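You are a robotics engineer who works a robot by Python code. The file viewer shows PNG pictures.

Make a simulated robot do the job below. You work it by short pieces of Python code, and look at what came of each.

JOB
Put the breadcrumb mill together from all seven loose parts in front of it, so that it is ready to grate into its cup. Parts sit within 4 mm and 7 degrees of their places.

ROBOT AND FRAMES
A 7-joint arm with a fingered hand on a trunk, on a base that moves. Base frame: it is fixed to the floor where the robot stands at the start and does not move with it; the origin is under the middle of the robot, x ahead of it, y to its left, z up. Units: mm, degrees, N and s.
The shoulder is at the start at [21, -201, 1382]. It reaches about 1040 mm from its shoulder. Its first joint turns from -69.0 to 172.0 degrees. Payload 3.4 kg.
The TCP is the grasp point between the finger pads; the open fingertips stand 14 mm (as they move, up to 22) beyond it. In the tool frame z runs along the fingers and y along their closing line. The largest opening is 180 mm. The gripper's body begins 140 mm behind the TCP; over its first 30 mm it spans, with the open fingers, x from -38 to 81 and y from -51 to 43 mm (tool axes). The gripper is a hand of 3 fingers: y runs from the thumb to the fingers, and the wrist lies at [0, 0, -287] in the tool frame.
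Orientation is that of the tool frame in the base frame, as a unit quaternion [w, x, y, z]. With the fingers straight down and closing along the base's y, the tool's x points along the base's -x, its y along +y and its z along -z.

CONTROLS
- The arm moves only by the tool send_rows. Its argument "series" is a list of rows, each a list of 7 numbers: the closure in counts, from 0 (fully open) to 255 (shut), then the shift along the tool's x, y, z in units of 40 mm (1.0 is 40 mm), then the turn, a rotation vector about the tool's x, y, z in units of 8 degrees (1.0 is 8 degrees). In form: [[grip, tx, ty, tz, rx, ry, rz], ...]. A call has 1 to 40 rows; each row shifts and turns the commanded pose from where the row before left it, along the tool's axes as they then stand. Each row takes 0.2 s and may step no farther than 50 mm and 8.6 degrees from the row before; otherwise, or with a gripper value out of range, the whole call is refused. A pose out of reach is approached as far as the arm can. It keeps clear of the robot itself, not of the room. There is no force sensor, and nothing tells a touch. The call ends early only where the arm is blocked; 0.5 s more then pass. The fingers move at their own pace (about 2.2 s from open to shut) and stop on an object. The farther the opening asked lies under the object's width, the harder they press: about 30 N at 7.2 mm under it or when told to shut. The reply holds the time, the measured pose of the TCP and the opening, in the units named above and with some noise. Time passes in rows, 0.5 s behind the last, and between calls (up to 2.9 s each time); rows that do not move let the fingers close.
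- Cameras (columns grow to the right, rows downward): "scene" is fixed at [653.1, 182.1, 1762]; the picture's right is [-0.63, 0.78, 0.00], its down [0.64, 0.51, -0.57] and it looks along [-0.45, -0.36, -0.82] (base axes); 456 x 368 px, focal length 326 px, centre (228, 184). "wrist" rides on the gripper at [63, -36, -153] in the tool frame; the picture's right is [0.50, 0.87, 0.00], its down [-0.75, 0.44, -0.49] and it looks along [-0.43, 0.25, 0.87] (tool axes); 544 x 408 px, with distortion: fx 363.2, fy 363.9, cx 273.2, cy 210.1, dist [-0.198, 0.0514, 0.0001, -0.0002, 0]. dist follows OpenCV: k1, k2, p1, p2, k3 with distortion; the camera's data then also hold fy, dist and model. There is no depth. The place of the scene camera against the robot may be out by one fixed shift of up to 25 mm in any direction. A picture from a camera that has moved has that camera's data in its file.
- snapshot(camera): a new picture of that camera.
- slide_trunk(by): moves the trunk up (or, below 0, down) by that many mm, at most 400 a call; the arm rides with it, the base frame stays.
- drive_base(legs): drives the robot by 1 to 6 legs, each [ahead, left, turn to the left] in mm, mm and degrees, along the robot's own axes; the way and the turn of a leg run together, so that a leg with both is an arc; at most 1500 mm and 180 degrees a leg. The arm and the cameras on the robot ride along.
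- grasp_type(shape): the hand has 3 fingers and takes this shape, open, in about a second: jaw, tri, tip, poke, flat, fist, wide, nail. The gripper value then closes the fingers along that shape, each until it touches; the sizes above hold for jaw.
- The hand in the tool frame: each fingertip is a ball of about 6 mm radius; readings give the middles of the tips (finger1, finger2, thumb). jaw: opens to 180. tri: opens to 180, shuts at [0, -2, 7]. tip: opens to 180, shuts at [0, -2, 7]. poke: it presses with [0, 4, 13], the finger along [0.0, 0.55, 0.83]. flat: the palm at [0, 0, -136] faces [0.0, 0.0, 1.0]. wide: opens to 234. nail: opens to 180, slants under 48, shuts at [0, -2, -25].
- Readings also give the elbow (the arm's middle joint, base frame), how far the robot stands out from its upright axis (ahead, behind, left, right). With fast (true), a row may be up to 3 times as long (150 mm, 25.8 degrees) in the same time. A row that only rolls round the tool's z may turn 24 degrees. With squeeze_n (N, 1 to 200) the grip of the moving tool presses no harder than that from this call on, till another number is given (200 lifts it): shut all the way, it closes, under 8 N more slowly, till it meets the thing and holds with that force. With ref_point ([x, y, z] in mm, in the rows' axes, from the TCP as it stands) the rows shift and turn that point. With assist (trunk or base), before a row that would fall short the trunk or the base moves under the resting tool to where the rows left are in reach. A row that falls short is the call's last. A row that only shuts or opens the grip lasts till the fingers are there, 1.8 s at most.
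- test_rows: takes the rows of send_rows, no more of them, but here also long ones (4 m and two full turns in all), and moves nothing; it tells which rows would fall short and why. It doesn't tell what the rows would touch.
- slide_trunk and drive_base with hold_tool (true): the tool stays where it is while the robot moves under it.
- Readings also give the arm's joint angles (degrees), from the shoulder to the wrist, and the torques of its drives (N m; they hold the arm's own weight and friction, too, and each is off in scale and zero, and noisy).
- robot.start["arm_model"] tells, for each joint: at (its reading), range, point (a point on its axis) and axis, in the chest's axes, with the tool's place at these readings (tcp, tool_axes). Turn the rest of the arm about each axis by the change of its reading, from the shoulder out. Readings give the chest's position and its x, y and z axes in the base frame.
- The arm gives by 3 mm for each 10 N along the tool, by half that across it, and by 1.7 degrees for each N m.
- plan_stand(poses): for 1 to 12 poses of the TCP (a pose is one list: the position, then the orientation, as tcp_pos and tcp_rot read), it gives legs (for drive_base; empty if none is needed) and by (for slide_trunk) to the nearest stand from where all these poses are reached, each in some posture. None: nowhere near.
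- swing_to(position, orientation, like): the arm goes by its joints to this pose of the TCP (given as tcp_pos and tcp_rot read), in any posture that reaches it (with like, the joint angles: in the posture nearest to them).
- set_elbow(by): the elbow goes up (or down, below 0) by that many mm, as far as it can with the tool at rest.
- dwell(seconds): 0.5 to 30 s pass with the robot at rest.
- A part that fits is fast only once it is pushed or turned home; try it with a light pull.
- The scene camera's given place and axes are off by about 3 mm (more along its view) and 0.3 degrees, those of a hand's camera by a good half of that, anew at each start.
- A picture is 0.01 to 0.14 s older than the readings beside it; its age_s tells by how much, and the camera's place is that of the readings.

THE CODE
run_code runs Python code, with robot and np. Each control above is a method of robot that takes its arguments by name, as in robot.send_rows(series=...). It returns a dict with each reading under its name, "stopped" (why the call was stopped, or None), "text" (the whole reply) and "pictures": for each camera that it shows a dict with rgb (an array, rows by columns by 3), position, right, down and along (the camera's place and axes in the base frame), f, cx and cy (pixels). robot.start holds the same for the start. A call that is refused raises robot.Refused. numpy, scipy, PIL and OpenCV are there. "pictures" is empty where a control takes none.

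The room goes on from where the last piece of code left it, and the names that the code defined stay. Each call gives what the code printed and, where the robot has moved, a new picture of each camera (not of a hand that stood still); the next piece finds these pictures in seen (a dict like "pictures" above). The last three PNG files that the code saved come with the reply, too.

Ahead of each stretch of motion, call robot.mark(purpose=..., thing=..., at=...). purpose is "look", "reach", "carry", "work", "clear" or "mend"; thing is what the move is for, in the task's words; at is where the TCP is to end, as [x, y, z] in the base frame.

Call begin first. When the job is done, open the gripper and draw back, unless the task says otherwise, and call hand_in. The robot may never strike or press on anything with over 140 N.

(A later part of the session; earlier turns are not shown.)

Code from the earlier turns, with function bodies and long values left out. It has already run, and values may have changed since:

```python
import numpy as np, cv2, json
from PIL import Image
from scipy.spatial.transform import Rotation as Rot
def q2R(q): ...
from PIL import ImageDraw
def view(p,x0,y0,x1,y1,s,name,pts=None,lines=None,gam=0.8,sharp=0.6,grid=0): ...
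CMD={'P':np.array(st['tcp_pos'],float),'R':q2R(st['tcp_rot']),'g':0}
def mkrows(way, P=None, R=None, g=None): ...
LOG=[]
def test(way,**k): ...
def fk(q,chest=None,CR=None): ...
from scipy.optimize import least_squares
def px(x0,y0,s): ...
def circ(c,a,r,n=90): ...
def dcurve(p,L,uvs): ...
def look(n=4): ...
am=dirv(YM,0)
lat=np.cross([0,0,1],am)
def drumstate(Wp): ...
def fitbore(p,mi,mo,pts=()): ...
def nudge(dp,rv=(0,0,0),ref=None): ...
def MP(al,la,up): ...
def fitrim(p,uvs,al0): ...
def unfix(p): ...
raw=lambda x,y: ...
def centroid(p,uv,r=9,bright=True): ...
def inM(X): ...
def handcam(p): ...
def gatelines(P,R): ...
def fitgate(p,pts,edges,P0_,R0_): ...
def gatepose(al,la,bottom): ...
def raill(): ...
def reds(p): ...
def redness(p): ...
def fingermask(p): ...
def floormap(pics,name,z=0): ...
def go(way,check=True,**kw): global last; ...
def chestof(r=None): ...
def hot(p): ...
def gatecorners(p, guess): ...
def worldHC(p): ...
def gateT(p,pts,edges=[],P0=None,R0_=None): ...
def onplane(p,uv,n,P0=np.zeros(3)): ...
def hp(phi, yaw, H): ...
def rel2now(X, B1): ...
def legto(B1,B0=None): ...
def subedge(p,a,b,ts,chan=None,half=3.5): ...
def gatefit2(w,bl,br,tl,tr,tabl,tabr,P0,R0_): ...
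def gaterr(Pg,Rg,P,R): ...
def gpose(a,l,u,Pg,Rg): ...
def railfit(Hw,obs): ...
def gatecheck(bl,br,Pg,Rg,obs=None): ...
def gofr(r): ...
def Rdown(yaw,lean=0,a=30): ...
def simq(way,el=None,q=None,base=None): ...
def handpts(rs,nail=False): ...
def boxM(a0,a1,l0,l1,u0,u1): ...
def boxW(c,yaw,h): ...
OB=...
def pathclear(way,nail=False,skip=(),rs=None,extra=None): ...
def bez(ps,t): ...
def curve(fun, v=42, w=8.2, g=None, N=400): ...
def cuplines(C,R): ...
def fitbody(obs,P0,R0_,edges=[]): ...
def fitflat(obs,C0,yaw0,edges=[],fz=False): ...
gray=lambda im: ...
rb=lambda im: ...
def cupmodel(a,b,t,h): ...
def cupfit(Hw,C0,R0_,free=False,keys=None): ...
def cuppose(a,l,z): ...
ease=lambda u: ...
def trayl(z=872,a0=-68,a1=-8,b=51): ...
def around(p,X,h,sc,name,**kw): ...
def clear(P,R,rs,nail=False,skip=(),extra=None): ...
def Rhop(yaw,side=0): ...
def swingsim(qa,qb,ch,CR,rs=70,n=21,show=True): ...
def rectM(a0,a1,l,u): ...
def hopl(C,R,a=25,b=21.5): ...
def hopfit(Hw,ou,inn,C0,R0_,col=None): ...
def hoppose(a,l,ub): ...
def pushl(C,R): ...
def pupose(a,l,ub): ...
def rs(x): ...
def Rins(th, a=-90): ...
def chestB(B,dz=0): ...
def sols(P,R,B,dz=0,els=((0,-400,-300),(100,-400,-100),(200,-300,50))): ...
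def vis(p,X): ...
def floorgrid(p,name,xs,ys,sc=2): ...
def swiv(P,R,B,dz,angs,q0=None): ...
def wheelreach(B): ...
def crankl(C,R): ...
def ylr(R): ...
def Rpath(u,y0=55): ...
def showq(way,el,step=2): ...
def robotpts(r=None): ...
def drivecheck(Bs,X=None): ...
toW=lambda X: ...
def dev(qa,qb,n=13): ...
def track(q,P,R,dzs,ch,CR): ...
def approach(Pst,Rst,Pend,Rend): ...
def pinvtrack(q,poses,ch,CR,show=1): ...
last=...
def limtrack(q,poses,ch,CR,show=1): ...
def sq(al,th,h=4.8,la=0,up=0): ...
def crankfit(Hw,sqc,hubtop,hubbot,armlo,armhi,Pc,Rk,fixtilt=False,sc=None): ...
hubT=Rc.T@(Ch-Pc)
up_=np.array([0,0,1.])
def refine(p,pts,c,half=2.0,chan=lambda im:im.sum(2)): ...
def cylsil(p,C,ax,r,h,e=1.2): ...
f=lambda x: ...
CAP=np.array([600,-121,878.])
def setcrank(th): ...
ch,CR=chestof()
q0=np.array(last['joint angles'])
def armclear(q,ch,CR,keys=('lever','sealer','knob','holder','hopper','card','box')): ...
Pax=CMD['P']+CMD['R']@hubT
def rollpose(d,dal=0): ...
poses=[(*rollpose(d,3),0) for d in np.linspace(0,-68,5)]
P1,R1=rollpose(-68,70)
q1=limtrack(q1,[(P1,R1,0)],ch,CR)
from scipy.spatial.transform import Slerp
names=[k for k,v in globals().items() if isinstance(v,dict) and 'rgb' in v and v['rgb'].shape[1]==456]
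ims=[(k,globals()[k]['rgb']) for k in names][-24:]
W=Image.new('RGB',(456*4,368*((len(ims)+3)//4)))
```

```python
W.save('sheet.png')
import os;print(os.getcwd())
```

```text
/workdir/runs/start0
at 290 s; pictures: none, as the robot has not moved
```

View /workdir/runs/start0/sheet.png

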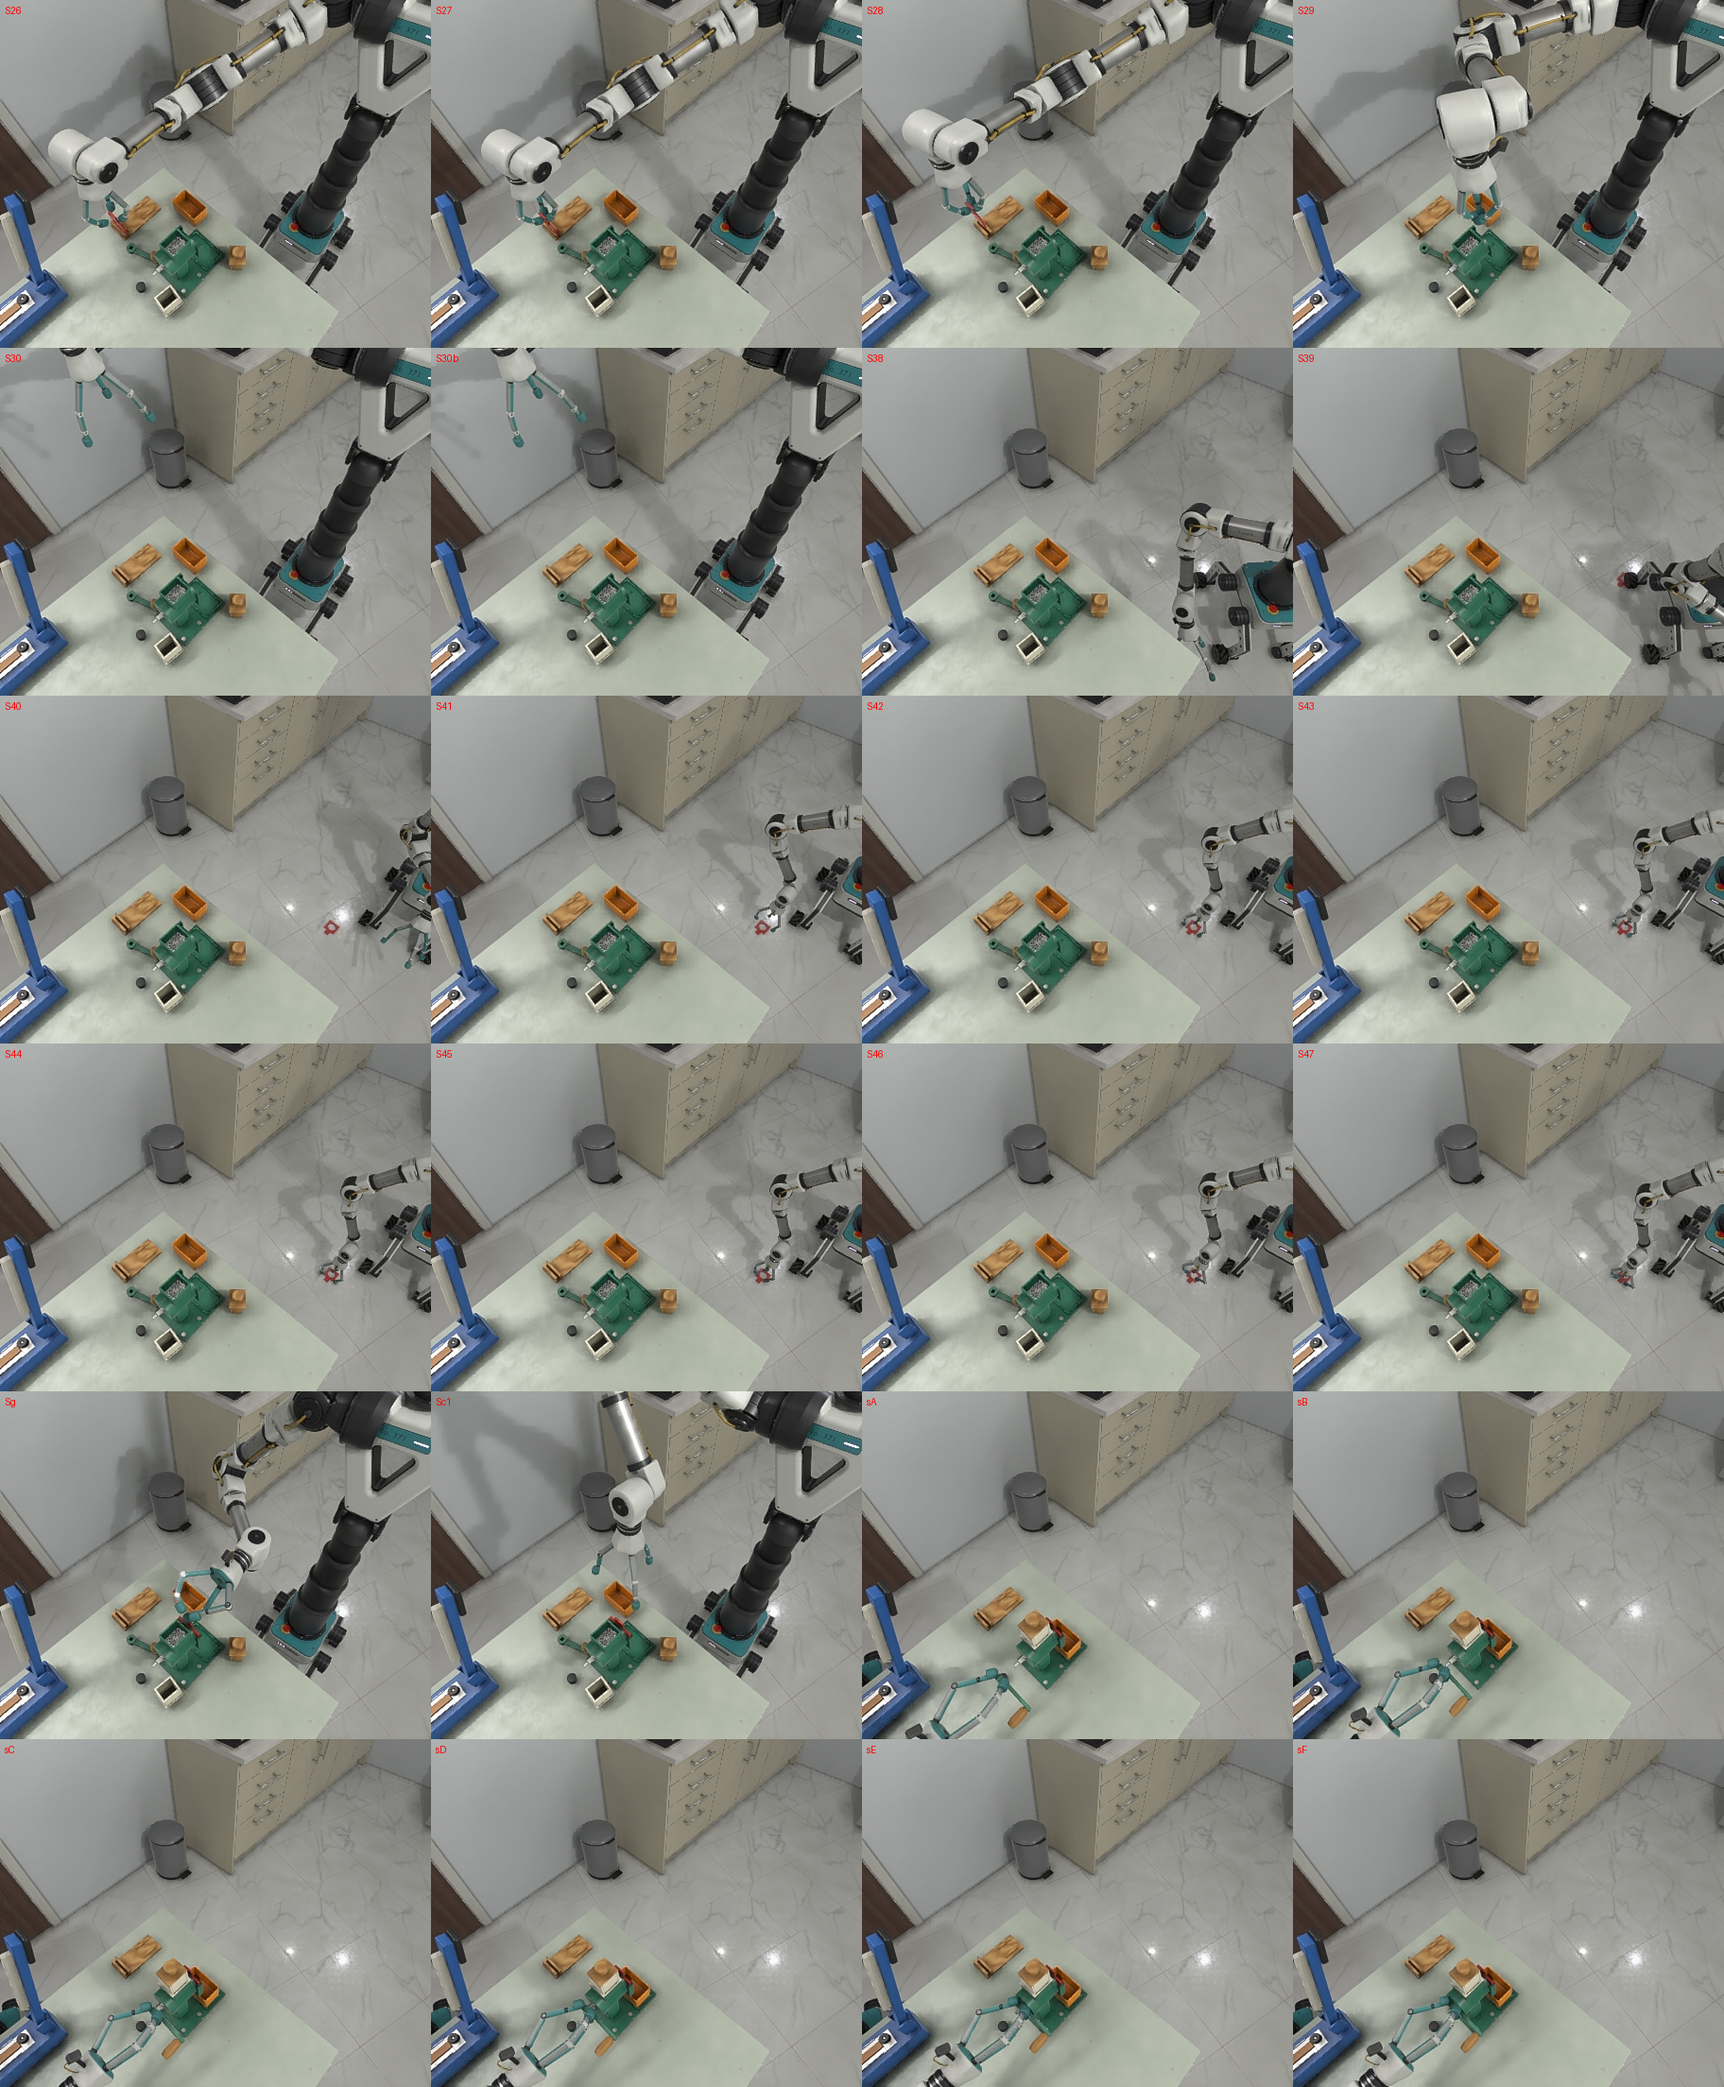

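```python
robot.mark(purpose='work',thing='crank',at=[round(float(x)) for x in MP(102,-1,1)])
Pax=CMD['P']+CMD['R']@hubT+lat*0.3+up_*0.1
Rs0=CMD['R'].copy()
way=[]
for i,d in enumerate(np.linspace(0,-66,9)[1:]):
    R=Rot.from_rotvec(np.radians(d)*am).as_matrix()@Rs0
    way.append(dict(P=Pax+am*(2.0 if i==0 else 3.0)-R@hubT,R=R,n=1))
r=go(way)
_=look(1);wG,sG=look(3)
Hw,Pc,Rc=worldHC(wG)
print(inM(np.array(r['tcp_pos'])),inM(Pc),inM(CMD['P']),ylr(Rc))
view(Hw,250,160,305,215,16,'a.png',gam=0.6)
view(Hw,0,0,544,408,2,'b.png',gam=0.7)
around(sG,MP(120,0,-30),45,10,'c.png')
```

```text
t 292.8 stopped None | tcp [ 555.2  -71.3 1012. ] err [ 0.68 -1.42  0.09] roterr [-0.06 -0.2   0.09] w 23.3
 tips [[13.8, 7.4, 6.4], [-13.2, 9.0, 5.9], [-0.5, -11.6, 5.0]] 
 q [7.7, 46.6, -4.7, 81.2, 140.8, -23.5, 73.3] tau [11.33, 15.58, 9.39, 5.81, 0.37, 0.17, 0.13] elbow [1146.2, -272.4, 1115.7] base [1036.0, -747.1, 156.2] chest [1033.2, -736.3, 1375.0]
[[102.45  -2.2    1.74]] [[101.76  -1.49   0.98]] [[101.68  -0.82   1.65]] (np.float64(176.3563575927901), np.float64(89.88740256058338), np.float64(101.83355955996537))
c.png origin 118 250 scale 10
at 293 s; pictures: scene, wrist, a.png, b.png, c.png
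```

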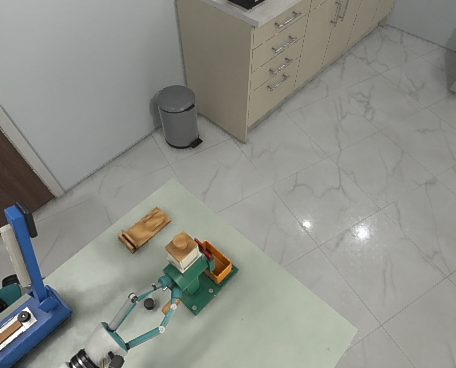

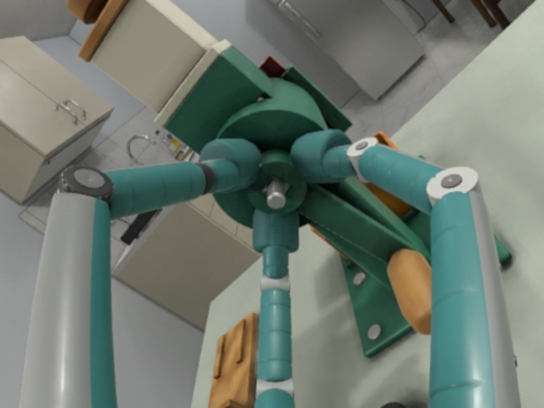

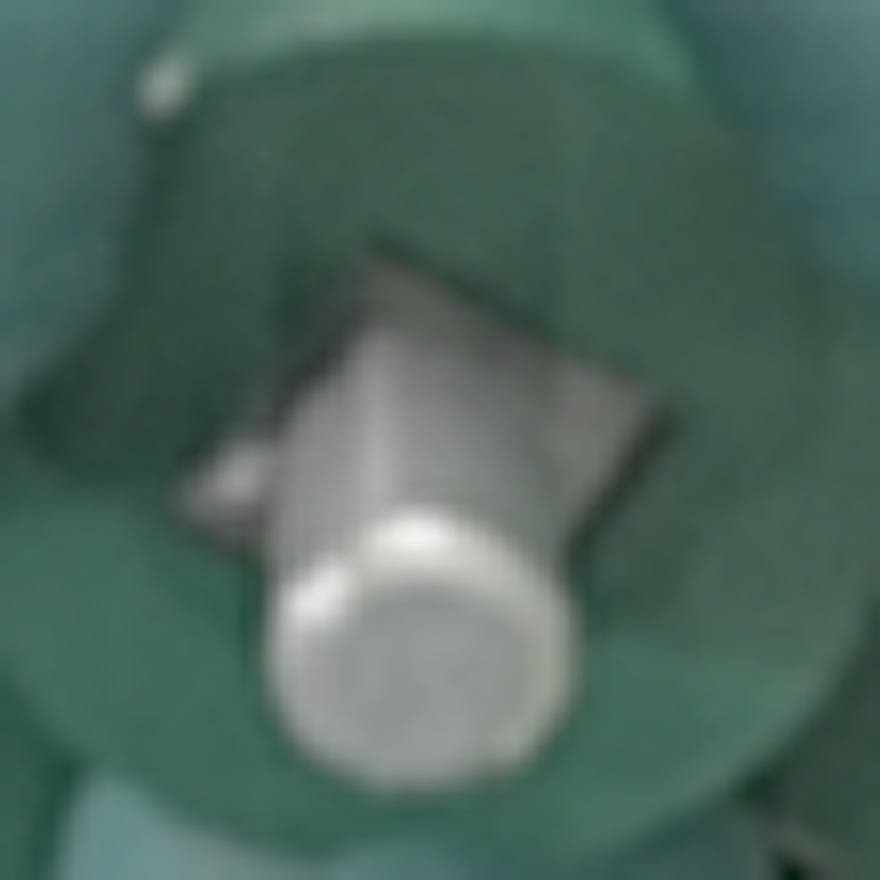

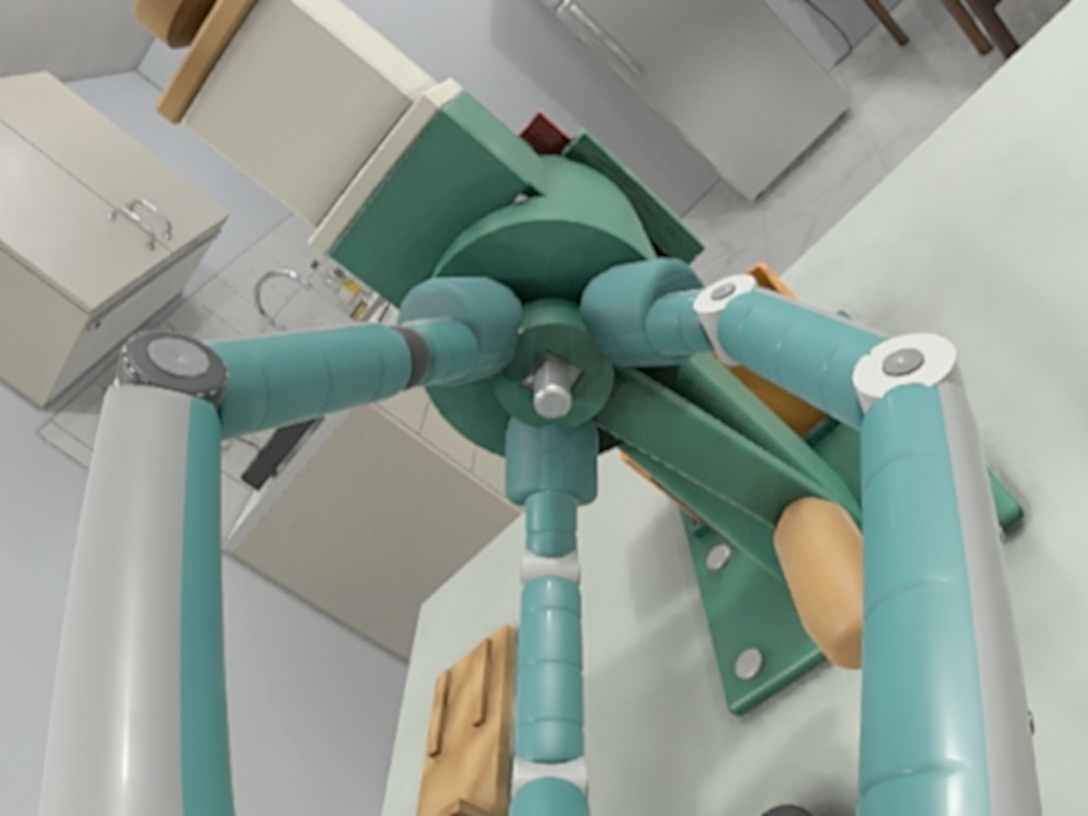

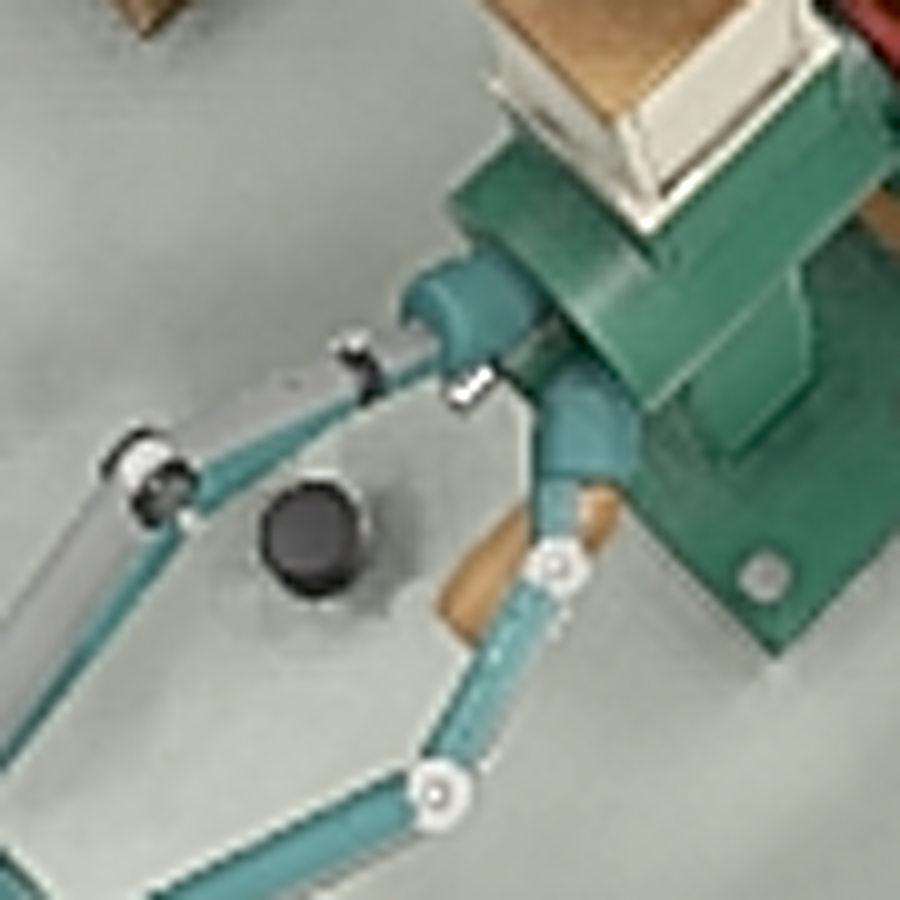

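```python
T=[]
for r_ in LOG:
    t=np.array(r_['fingertips'],float)
    if t.ndim==2: T.append((np.hypot(t[:,0],t[:,1]).mean().round(1),t[:,2].mean().round(1)))
print(sorted(set((float(a),float(b)) for a,b in T)))
print([ (r,gofr(r)) for r in (22,24,26,28,30,32)])
setcrank(-86)
P0=CMD['P'].copy();R0_=CMD['R'].copy()
def mkcap(yaw=118,h=45,off=(14,-12)):
    R2=Rdown(yaw,0,-90);P1=P0+am*40
    P2=CAP+am*off[0]+lat*off[1]+up_*h
    sl=Slerp([0,1],Rot.from_matrix([R0_,R2]))
    ctrl=[P1,P1+am*70,P2+am*45-lat*35+up_*45,P2]
    def fun(t):
        b=(1-t)**3*ctrl[0]+3*(1-t)**2*t*ctrl[1]+3*(1-t)*t*t*ctrl[2]+t**3*ctrl[3]
        s=np.clip((t-0.03)/0.9,0,1)
        return b,sl(s).as_matrix()
    return P1,fun,R2
P1,fun,R2=mkcap()
way=[dict(P=P0,R=R0_,g=gofr(24),n=1),dict(P=P0+am*14,R=R0_,g=gofr(26),n=1),dict(P=P1,R=R0_,g=gofr(30),n=1)]+curve(fun,g=gofr(30))
print(len(way),test(way))
rows,poses=mkrows(way)
ch,CR=chestof();q=np.array(last['joint angles'])
for i,(P,R,g) in enumerate(poses):
    q=limtrack(q,[(P,R,g)],ch,CR,show=0);c=clear(P,R,6+90*(1-g/255))
    print(i,inM(P)[0].round(),q.round(),sorted([(round(v),k) for k,v in c.items()])[:3],armclear(q,ch,CR))
```

```text
[(5.6, 6.3), (6.4, 6.2), (11.2, 3.5), (13.4, -25.3), (13.5, -24.8), (14.4, 5.8), (16.2, 5.9), (16.3, 5.8), (16.7, 6.3), (16.9, 6.2), (17.2, 6.5), (17.5, -25.4), (17.5, 6.3), (17.6, 6.5), (17.8, -25.5), (17.8, 6.4), (19.2, -25.5), (21.0, -25.7), (21.8, 7.2), (23.5, 6.9), (25.3, 7.6), (25.7, 7.3), (26.0, 7.4), (26.6, 6.5), (26.8, 6.7), (27.5, 6.5), (28.5, -25.0), (28.5, -24.3), (28.9, 6.7), (29.5, 5.5), (29.5, 6.0), (29.7, 6.3), (29.8, 5.9), (30.3, 6.2), (30.5, 6.1), (30.7, 6.1), (31.2, 7.9), (31.7, 6.2), (32.9, 7.4), (36.7, 6.6), (37.3, 7.2), (39.6, 6.9), (43.3, 7.0), (45.3, 6.4), (46.8, 7.8), (47.1, 7.0), (47.4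, 7.0), (48.6, 6.8), (50.0, 7.0), (50.2, 7.0), (50.5, 7.1), (53.7, 6.5), (53.9, 7.3), (55.4, 7.2), (55.9, 7.4), (56.6, 7.6), (56.8, 7.6), (58.4, 6.9), (60.5, 7.3), (69.9, 7.4), (74.8, 7.2), (75.3, 7.3), (93.0, 7.6), (96.0, 7.2), (96.1, 7.1), (96.2, 7.6)]
[(22, 209.66666666666666), (24, 204.0), (26, 198.33333333333334), (28, 192.66666666666666), (30, 187.00000000000003), (32, 181.33333333333334)]
20 every row is in reach
fingertips at the last pose, as now bent (base frame): [[597.0, -134.0, 917.0], [621.0, -120.0, 917.0], [619.0, -145.0, 918.0]]
0 [102.  -1.   2.] [  8.  46.  -4.  80. 141. -25.  73.] [(-2, 'khub'), (2, 'barrel'), (4, 'karm')] [('holder', 116), ('sealer', 162)]
1 [116.  -1.   2.] [  5.  47.  -2.  81. 142. -25.  72.] [(2, 'khub'), (10, 'shaft'), (11, 'karm')] [('holder', 116), ('sealer', 162)]
2 [142.  -1.   2.] [  0.  48.   2.  84. 143. -26.  72.] [(20, 'shaft'), (26, 'khub'), (34, 'karm')] [('holder', 116), ('sealer', 163)]
3 [156.  -2.   1.] [ -1.  52.   1.  84. 142. -30.  72.] [(29, 'shaft'), (40, 'khub'), (48, 'karm')] [('holder', 131), ('sealer', 187)]
4 [166.  -5.  -1.] [  0.  56.  -1.  83. 140. -33.  72.] [(33, 'shaft'), (46, 'khub'), (49, 'khandle')] [('holder', 151), ('card', 204)]
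5 [173.  -9.  -3.] [  2.  59.  -4.  83. 137. -37.  72.] [(37, 'shaft'), (51, 'khub'), (52, 'khandle')] [('holder', 174), ('card', 200)]
6 [180. -14.  -5.] [  5.  62.  -8.  83. 134. -41.  72.] [(40, 'shaft'), (55, 'khub'), (56, 'khandle')] [('holder', 196), ('card', 199)]
7 [185. -20.  -9.] [  8.  65. -11.  83. 130. -44.  72.] [(43, 'shaft'), (58, 'khub'), (60, 'khandle')] [('card', 202), ('holder', 218)]
8 [190. -26. -13.] [ 12.  66. -16.  84. 125. -48.  73.] [(45, 'shaft'), (60, 'khub'), (61, 'khandle')] [('card', 208), ('holder', 239)]
9 [193. -32. -17.] [ 17.  67. -20.  85. 119. -51.  74.] [(46, 'shaft'), (59, 'khandle'), (61, 'khub')] [('card', 217), ('holder', 258)]
10 [195. -39. -22.] [ 21.  67. -23.  86. 113. -56.  75.] [(47, 'shaft'), (56, 'khandle'), (60, 'khub')] [('card', 229), ('holder', 275)]
11 [196. -45. -27.] [ 26.  66. -27.  86. 107. -60.  76.] [(47, 'shaft'), (53, 'khandle'), (60, 'khub')] [('card', 243), ('lever', 276)]
12 [196. -51. -33.] [ 31.  65. -31.  87. 100. -65.  76.] [(44, 'shaft'), (51, 'khandle'), (58, 'khub')] [('card', 260), ('lever', 261)]
13 [195. -57. -39.] [ 35.  63. -34.  87.  94. -70.  76.] [(37, 'shaft'), (49, 'khandle'), (52, 'khub')] [('lever', 243), ('knob', 262)]
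14 [194. -62. -45.] [ 39.  61. -38.  87.  89. -75.  75.] [(29, 'shaft'), (41, 'khub'), (48, 'khandle')] [('lever', 222), ('knob', 238)]
15 [191. -65. -52.] [ 43.  58. -41.  87.  83. -79.  74.] [(23, 'shaft'), (30, 'khub'), (43, 'barrel')] [('lever', 200), ('knob', 215)]
16 [187. -68. -59.] [ 46.  55. -45.  86.  78. -83.  72.] [(23, 'khub'), (25, 'shaft'), (31, 'barrel')] [('lever', 177), ('knob', 191)]
17 [183. -69. -66.] [ 49.  52. -49.  85.  73. -87.  70.] [(23, 'barrel'), (27, 'khub'), (35, 'shaft')] [('lever', 153), ('knob', 168)]
18 [177. -68. -73.] [ 52.  49. -53.  83.  68. -90.  67.] [(23, 'barrel'), (38, 'khub'), (45, 'karm')] [('lever', 130), ('knob', 146)]
19 [164. -61. -87.] [ 54.  45. -56.  78.  65. -91.  63.] [(21, 'barrel'), (31, 'cap'), (32, 'khandle')] [('lever', 115), ('knob', 121)]
at 293 s; pictures: scene, wrist
```

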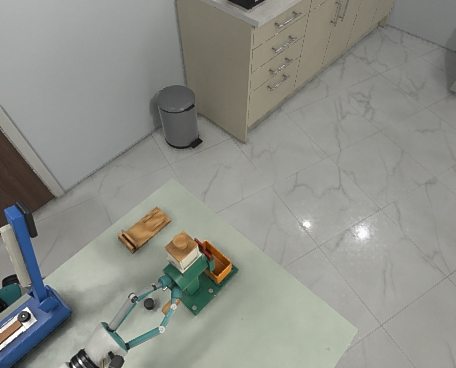

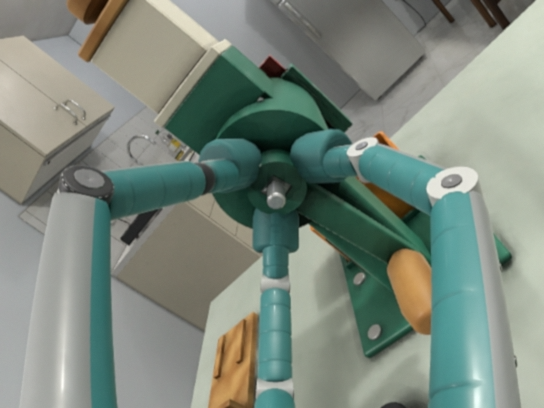

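```python
robot.mark(purpose='clear',thing='crank',at=[round(float(x)) for x in P1])
r=go([dict(P=P0,R=R0_,g=gofr(27),n=1),dict(P=P0+am*12,R=R0_,g=gofr(28),n=1),dict(P=P1,R=R0_,g=gofr(30),n=1)])
_=look(1);wH,sH=look(3)
Hw,Pc,Rc=worldHC(wH)
print(inM(np.array(r['tcp_pos'])),inM(Pc),inM(CMD['P']),ylr(Rc))
around(Hw,MP(103,-1,-2),35,13,'a.png',gam=0.6)
view(Hw,0,0,544,408,2,'b.png',gam=0.7)
around(sH,MP(120,0,-30),45,10,'c.png')
```

```text
t 294.9 stopped None | tcp [ 593.7  -72.3 1012.4] err [-0.74  0.14  0.49] roterr [-0.06 -0.2   0.09] w 49.5
 tips [[26.5, 14.8, 7.2], [-26.0, 14.7, 6.7], [-0.5, -31.1, 6.8]] 
 q [-0.5, 46.4, 2.9, 86.5, 138.0, -24.7, 76.0] tau [9.23, 16.3, 9.08, 6.03, 0.22, -0.06, 0.06] elbow [1181.1, -284.1, 1112.6] base [1036.0, -747.1, 156.2] chest [1033.4, -736.1, 1375.3]
[[140.94  -0.72   2.14]] [[141.62  -1.42   2.6 ]] [[141.68  -0.82   1.65]] (np.float64(176.34290537750758), np.float64(89.7748265380039), np.float64(101.8104801756362))
a.png origin 242 123 scale 13
c.png origin 118 250 scale 10
at 295 s; pictures: scene, wrist, a.png, b.png, c.png
```

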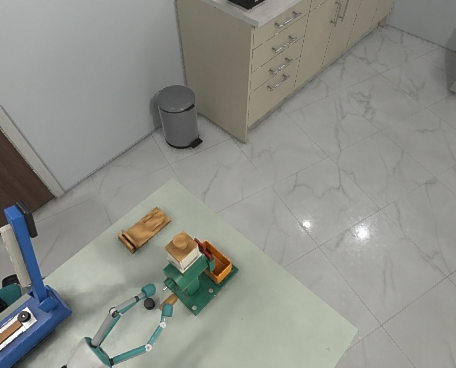

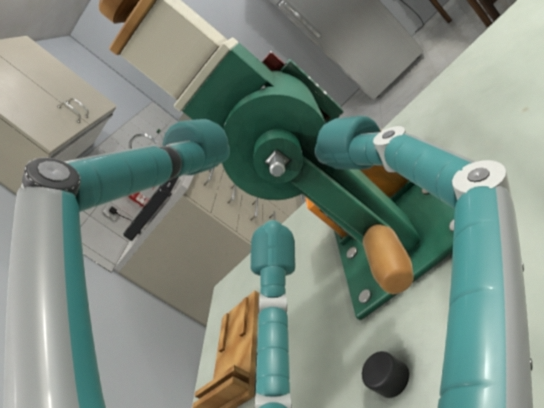

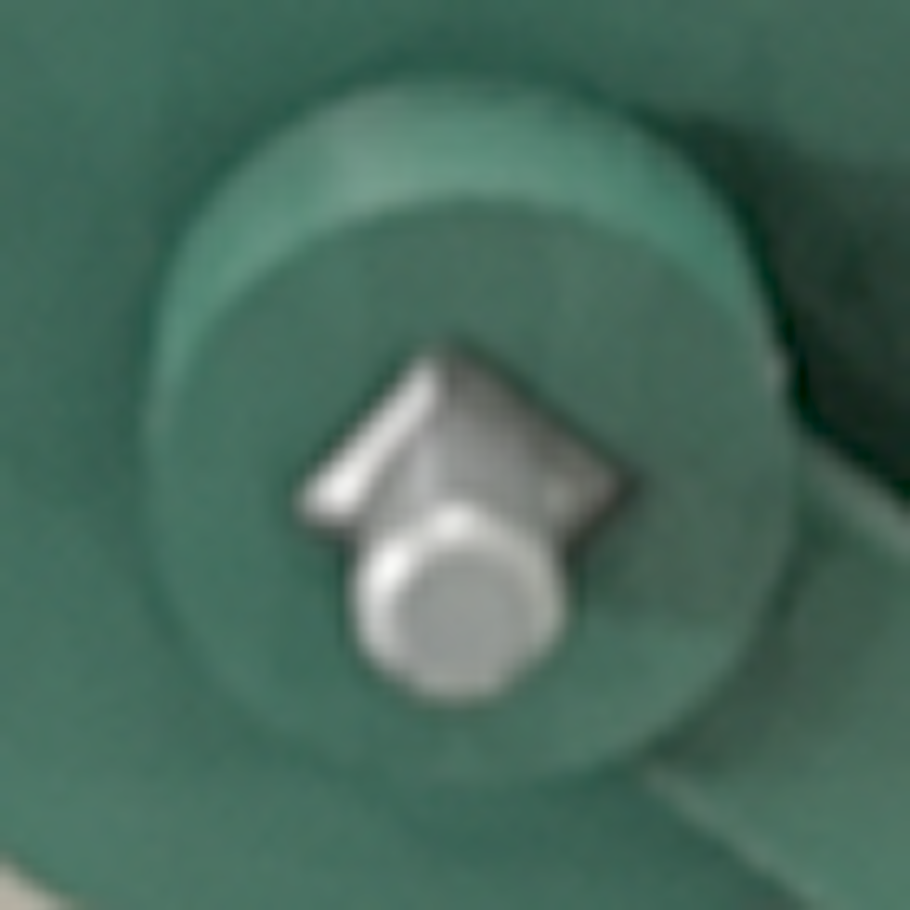

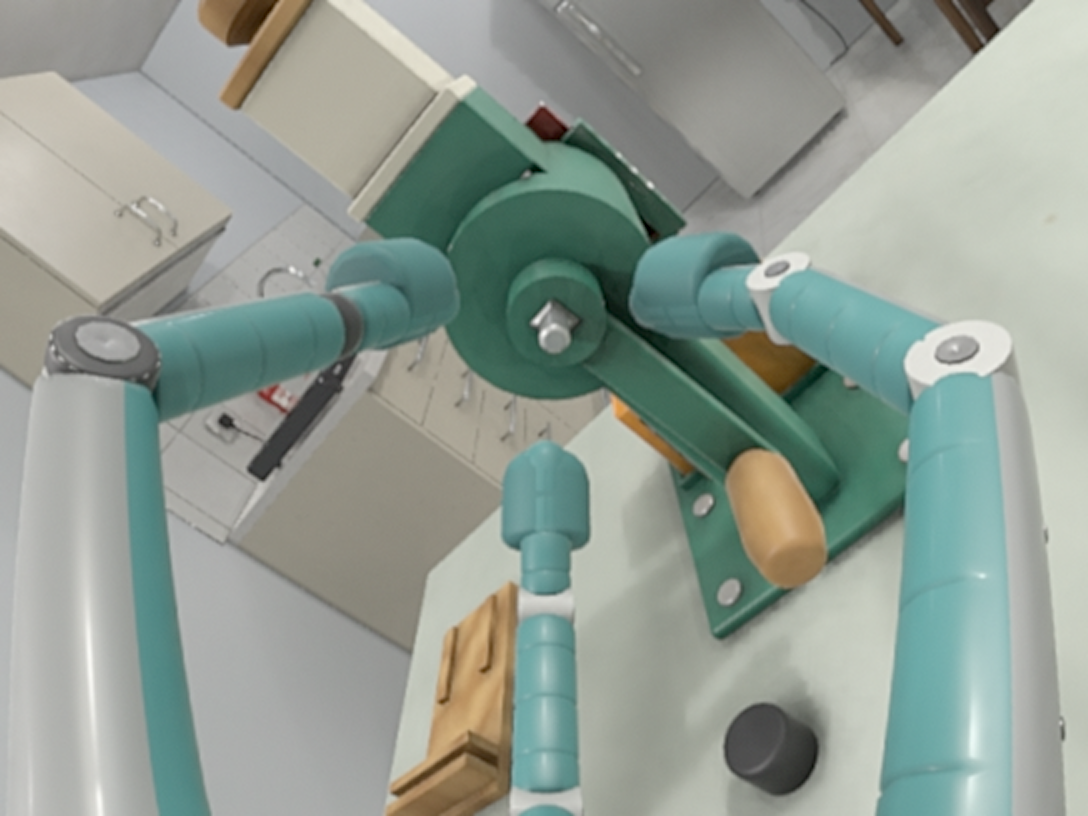

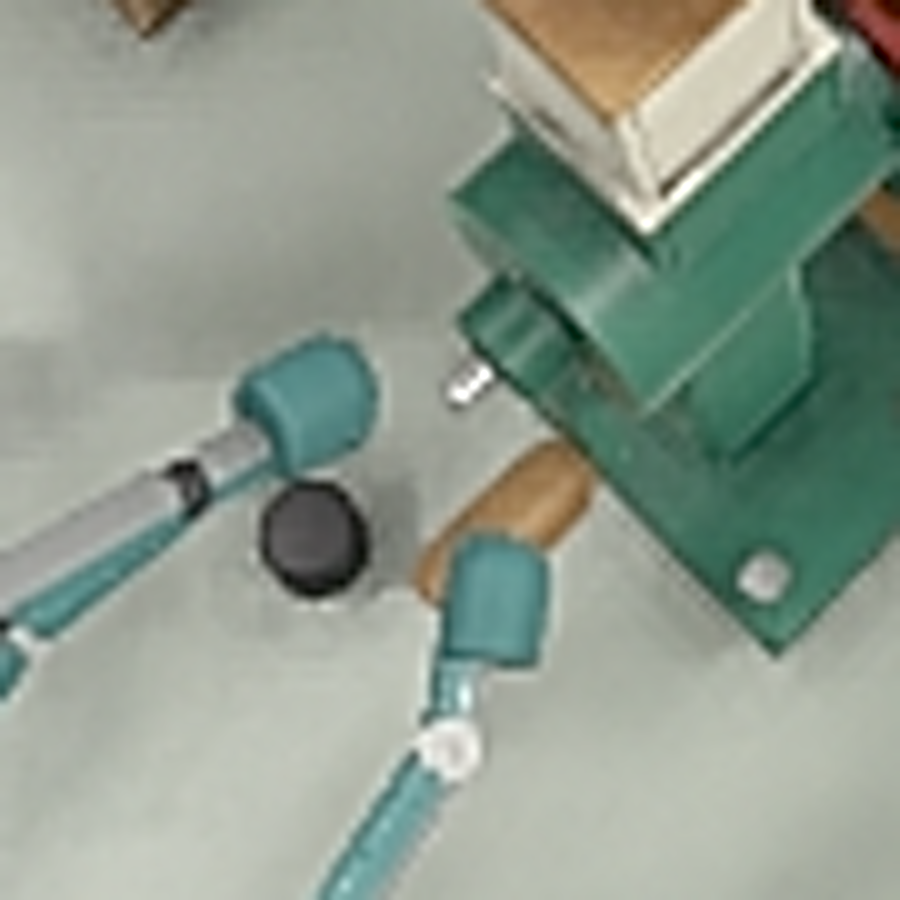

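```python
HwH,PcH,RcH=Hw,Pc,Rc
m=px(242,123,13)
hubo=[m(*p) for p in [(480,198),(340,222),(220,310),(160,430),(155,560),(230,700),(480,790),(620,765),(760,640),(800,500),(730,305),(620,222)]]
s_=least_squares(lambda x:dcurve(Hw,circ(MP(x[2],x[0],x[1]),am,13.6),np.array(hubo)),[0,0,103]);print('hub',s_.x.round(2),s_.fun.round(1))
s_=least_squares(lambda x:dcurve(Hw,circ(MP(103,x[0],x[1]),am,x[2]),np.array(hubo)),[0,0,13]);print('hub103',s_.x.round(2))
la,up=s_.x[:2]
for al in (114,116,118):print(al,inM(onplane(Hw,m(460,612),am,MP(al,0,0))))
for th in(-86,-90,-94):
    pass
def Rcrank(th):
    d=lat*np.cos(np.radians(th))+up_*np.sin(np.radians(th));return np.c_[d,np.cross(am,d),am]
L=crankl(MP(103,la,up),Rcrank(-90))+[cylsil(Hw,CAP,[0,0,1],13.1,18),circ(MP(86,la,up),am,34)]
view(Hw,200,80,470,408,3,'b.png',gam=0.7,lines=L)
around(sH,MP(120,0,-30),45,10,'c.png',lines=L[:-2]+[cylsil(sH,CAP,[0,0,1],13.1,18)])
view(Hw,350,338,420,408,13,'a.png',gam=0.6,lines=L)
```

```text
hub [ -0.08  -1.1  109.58] [ 0.3  0.  -0.   0.1 -0.2 -0.3  0.5 -0.1 -0.1 -0.1 -0.1 -0.2]
hub103 [-1.98 -3.01 14.09]
114 [[114.    -2.77  -2.6 ]]
116 [[116.    -2.15  -1.99]]
118 [[118.    -1.53  -1.38]]
c.png origin 118 250 scale 10
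at 295 s; pictures: b.png, c.png, a.png
```

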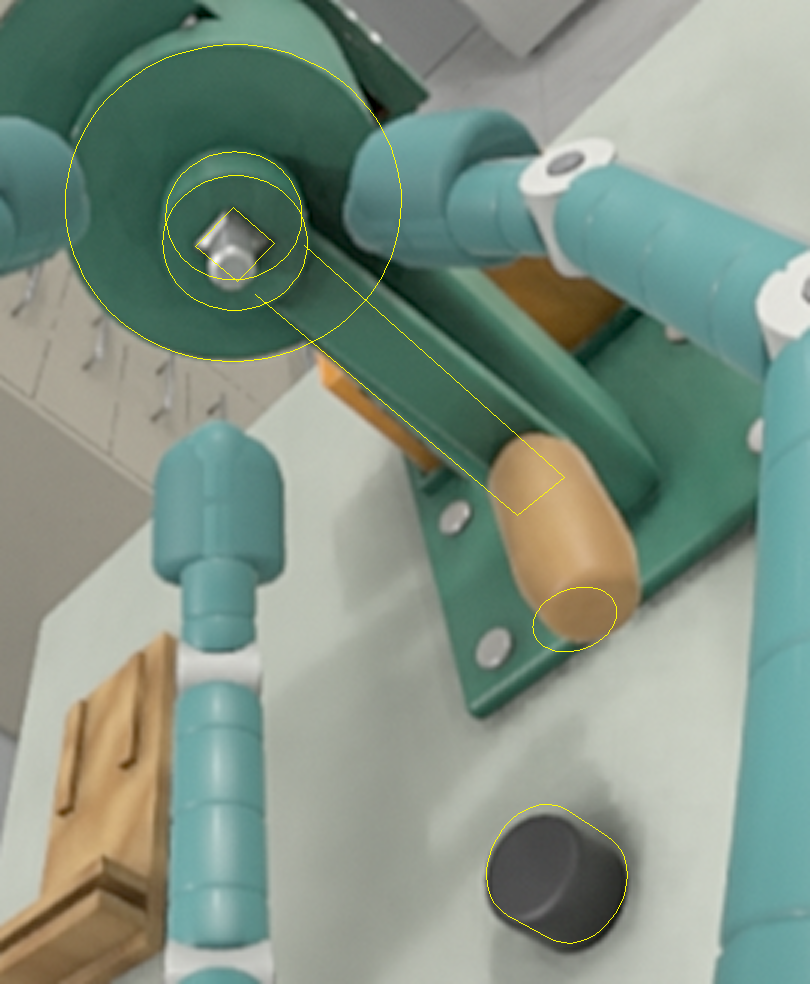

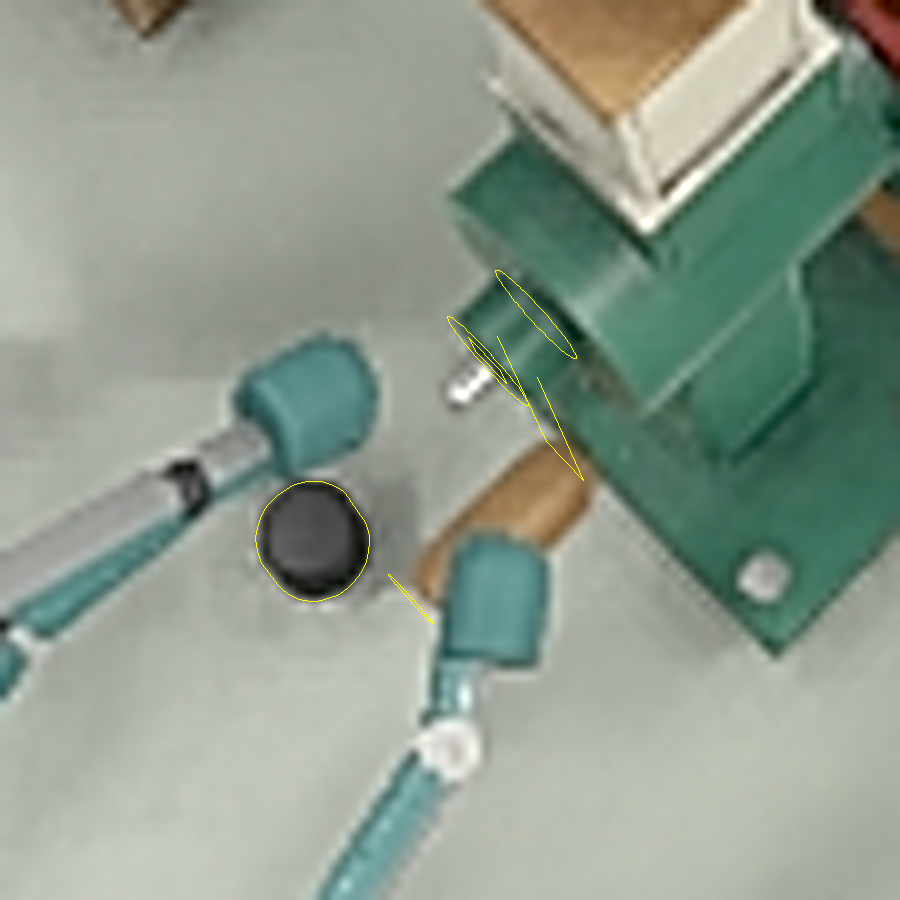

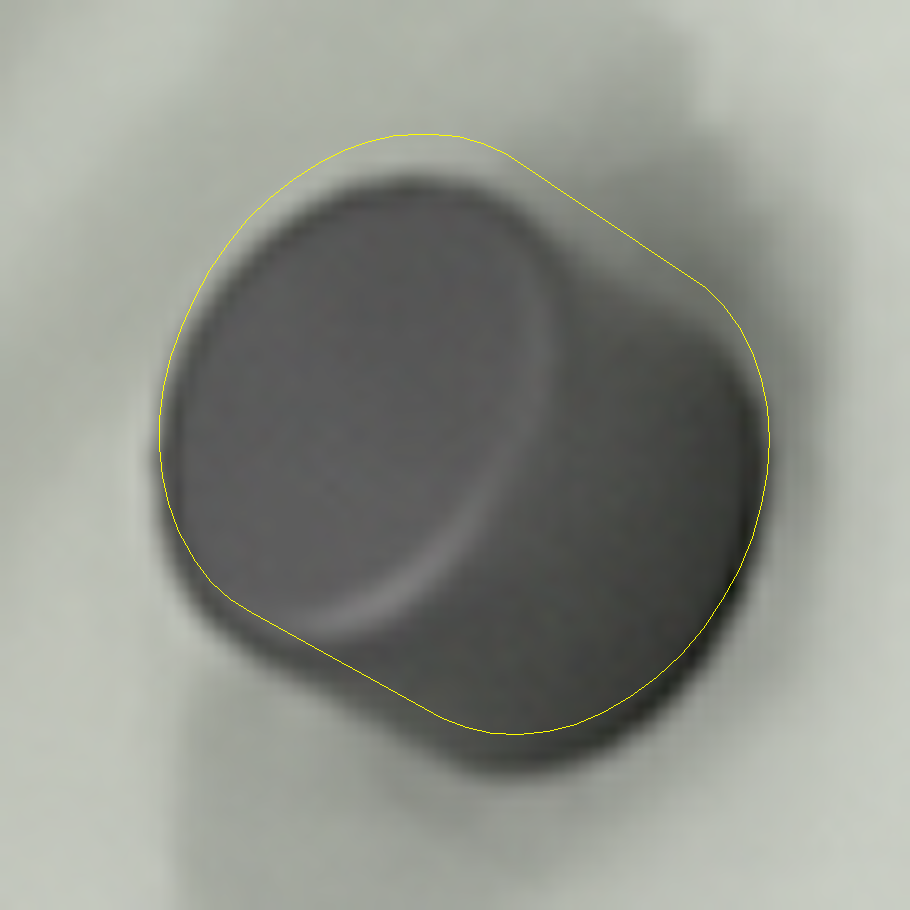

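```python
CAP=np.array([600.7,-121.5,878.])
robot.mark(purpose='reach',thing='black cap',at=[601,-121,877])
P1,fun,R2=mkcap(yaw=118,h=42,off=(12,-10))
way=curve(fun,g=gofr(30))
print(pathclear(way))
r=go(way)
_=look(1);wI,sI=look(3)
Hw,Pc,Rc=worldHC(wI)
print(inM(np.array(r['tcp_pos'])),inM(Pc),inM(CMD['P']),ylr(Rc))
around(Hw,CAP-[0,0,9],45,10,'a.png',gam=0.6,lines=[cylsil(Hw,CAP,[0,0,1],13.1,18)])
view(Hw,0,0,544,408,2,'b.png',gam=0.7)
view(sI,0,68,330,368,3,'c.png')
```

```text
{'barrel': (20, 16), 'shaft': (20, 12), 'khub': (21, 13), 'cap': (28, 16), 'khandle': (30, 16)}
t 299.1 stopped None | tcp [ 612.8 -130.6  920.2] err [0.77 1.65 0.2 ] roterr [-0.11 -0.03  0.24] w 49.8
 tips [[26.5, 14.8, 7.2], [-26.0, 14.7, 6.7], [-0.5, -31.1, 6.8]] 
 q [52.6, 44.1, -54.4, 77.7, 62.9, -91.2, 63.0] tau [20.05, 6.75, 9.19, 4.53, -1.01, 0.16, 0.11] elbow [972.7, -225.1, 1220.9] base [1036.0, -747.0, 156.2] chest [1032.6, -736.2, 1381.7]
[[163.74 -57.68 -90.06]] [[162.39 -58.06 -89.42]] [[163.08 -59.37 -90.26]] (np.float64(-161.38321458215364), np.float64(0.05884650267187988), np.float64(-170.47839206827533))
a.png origin 250 105 scale 10
at 299 s; pictures: scene, wrist, a.png, b.png, c.png
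```

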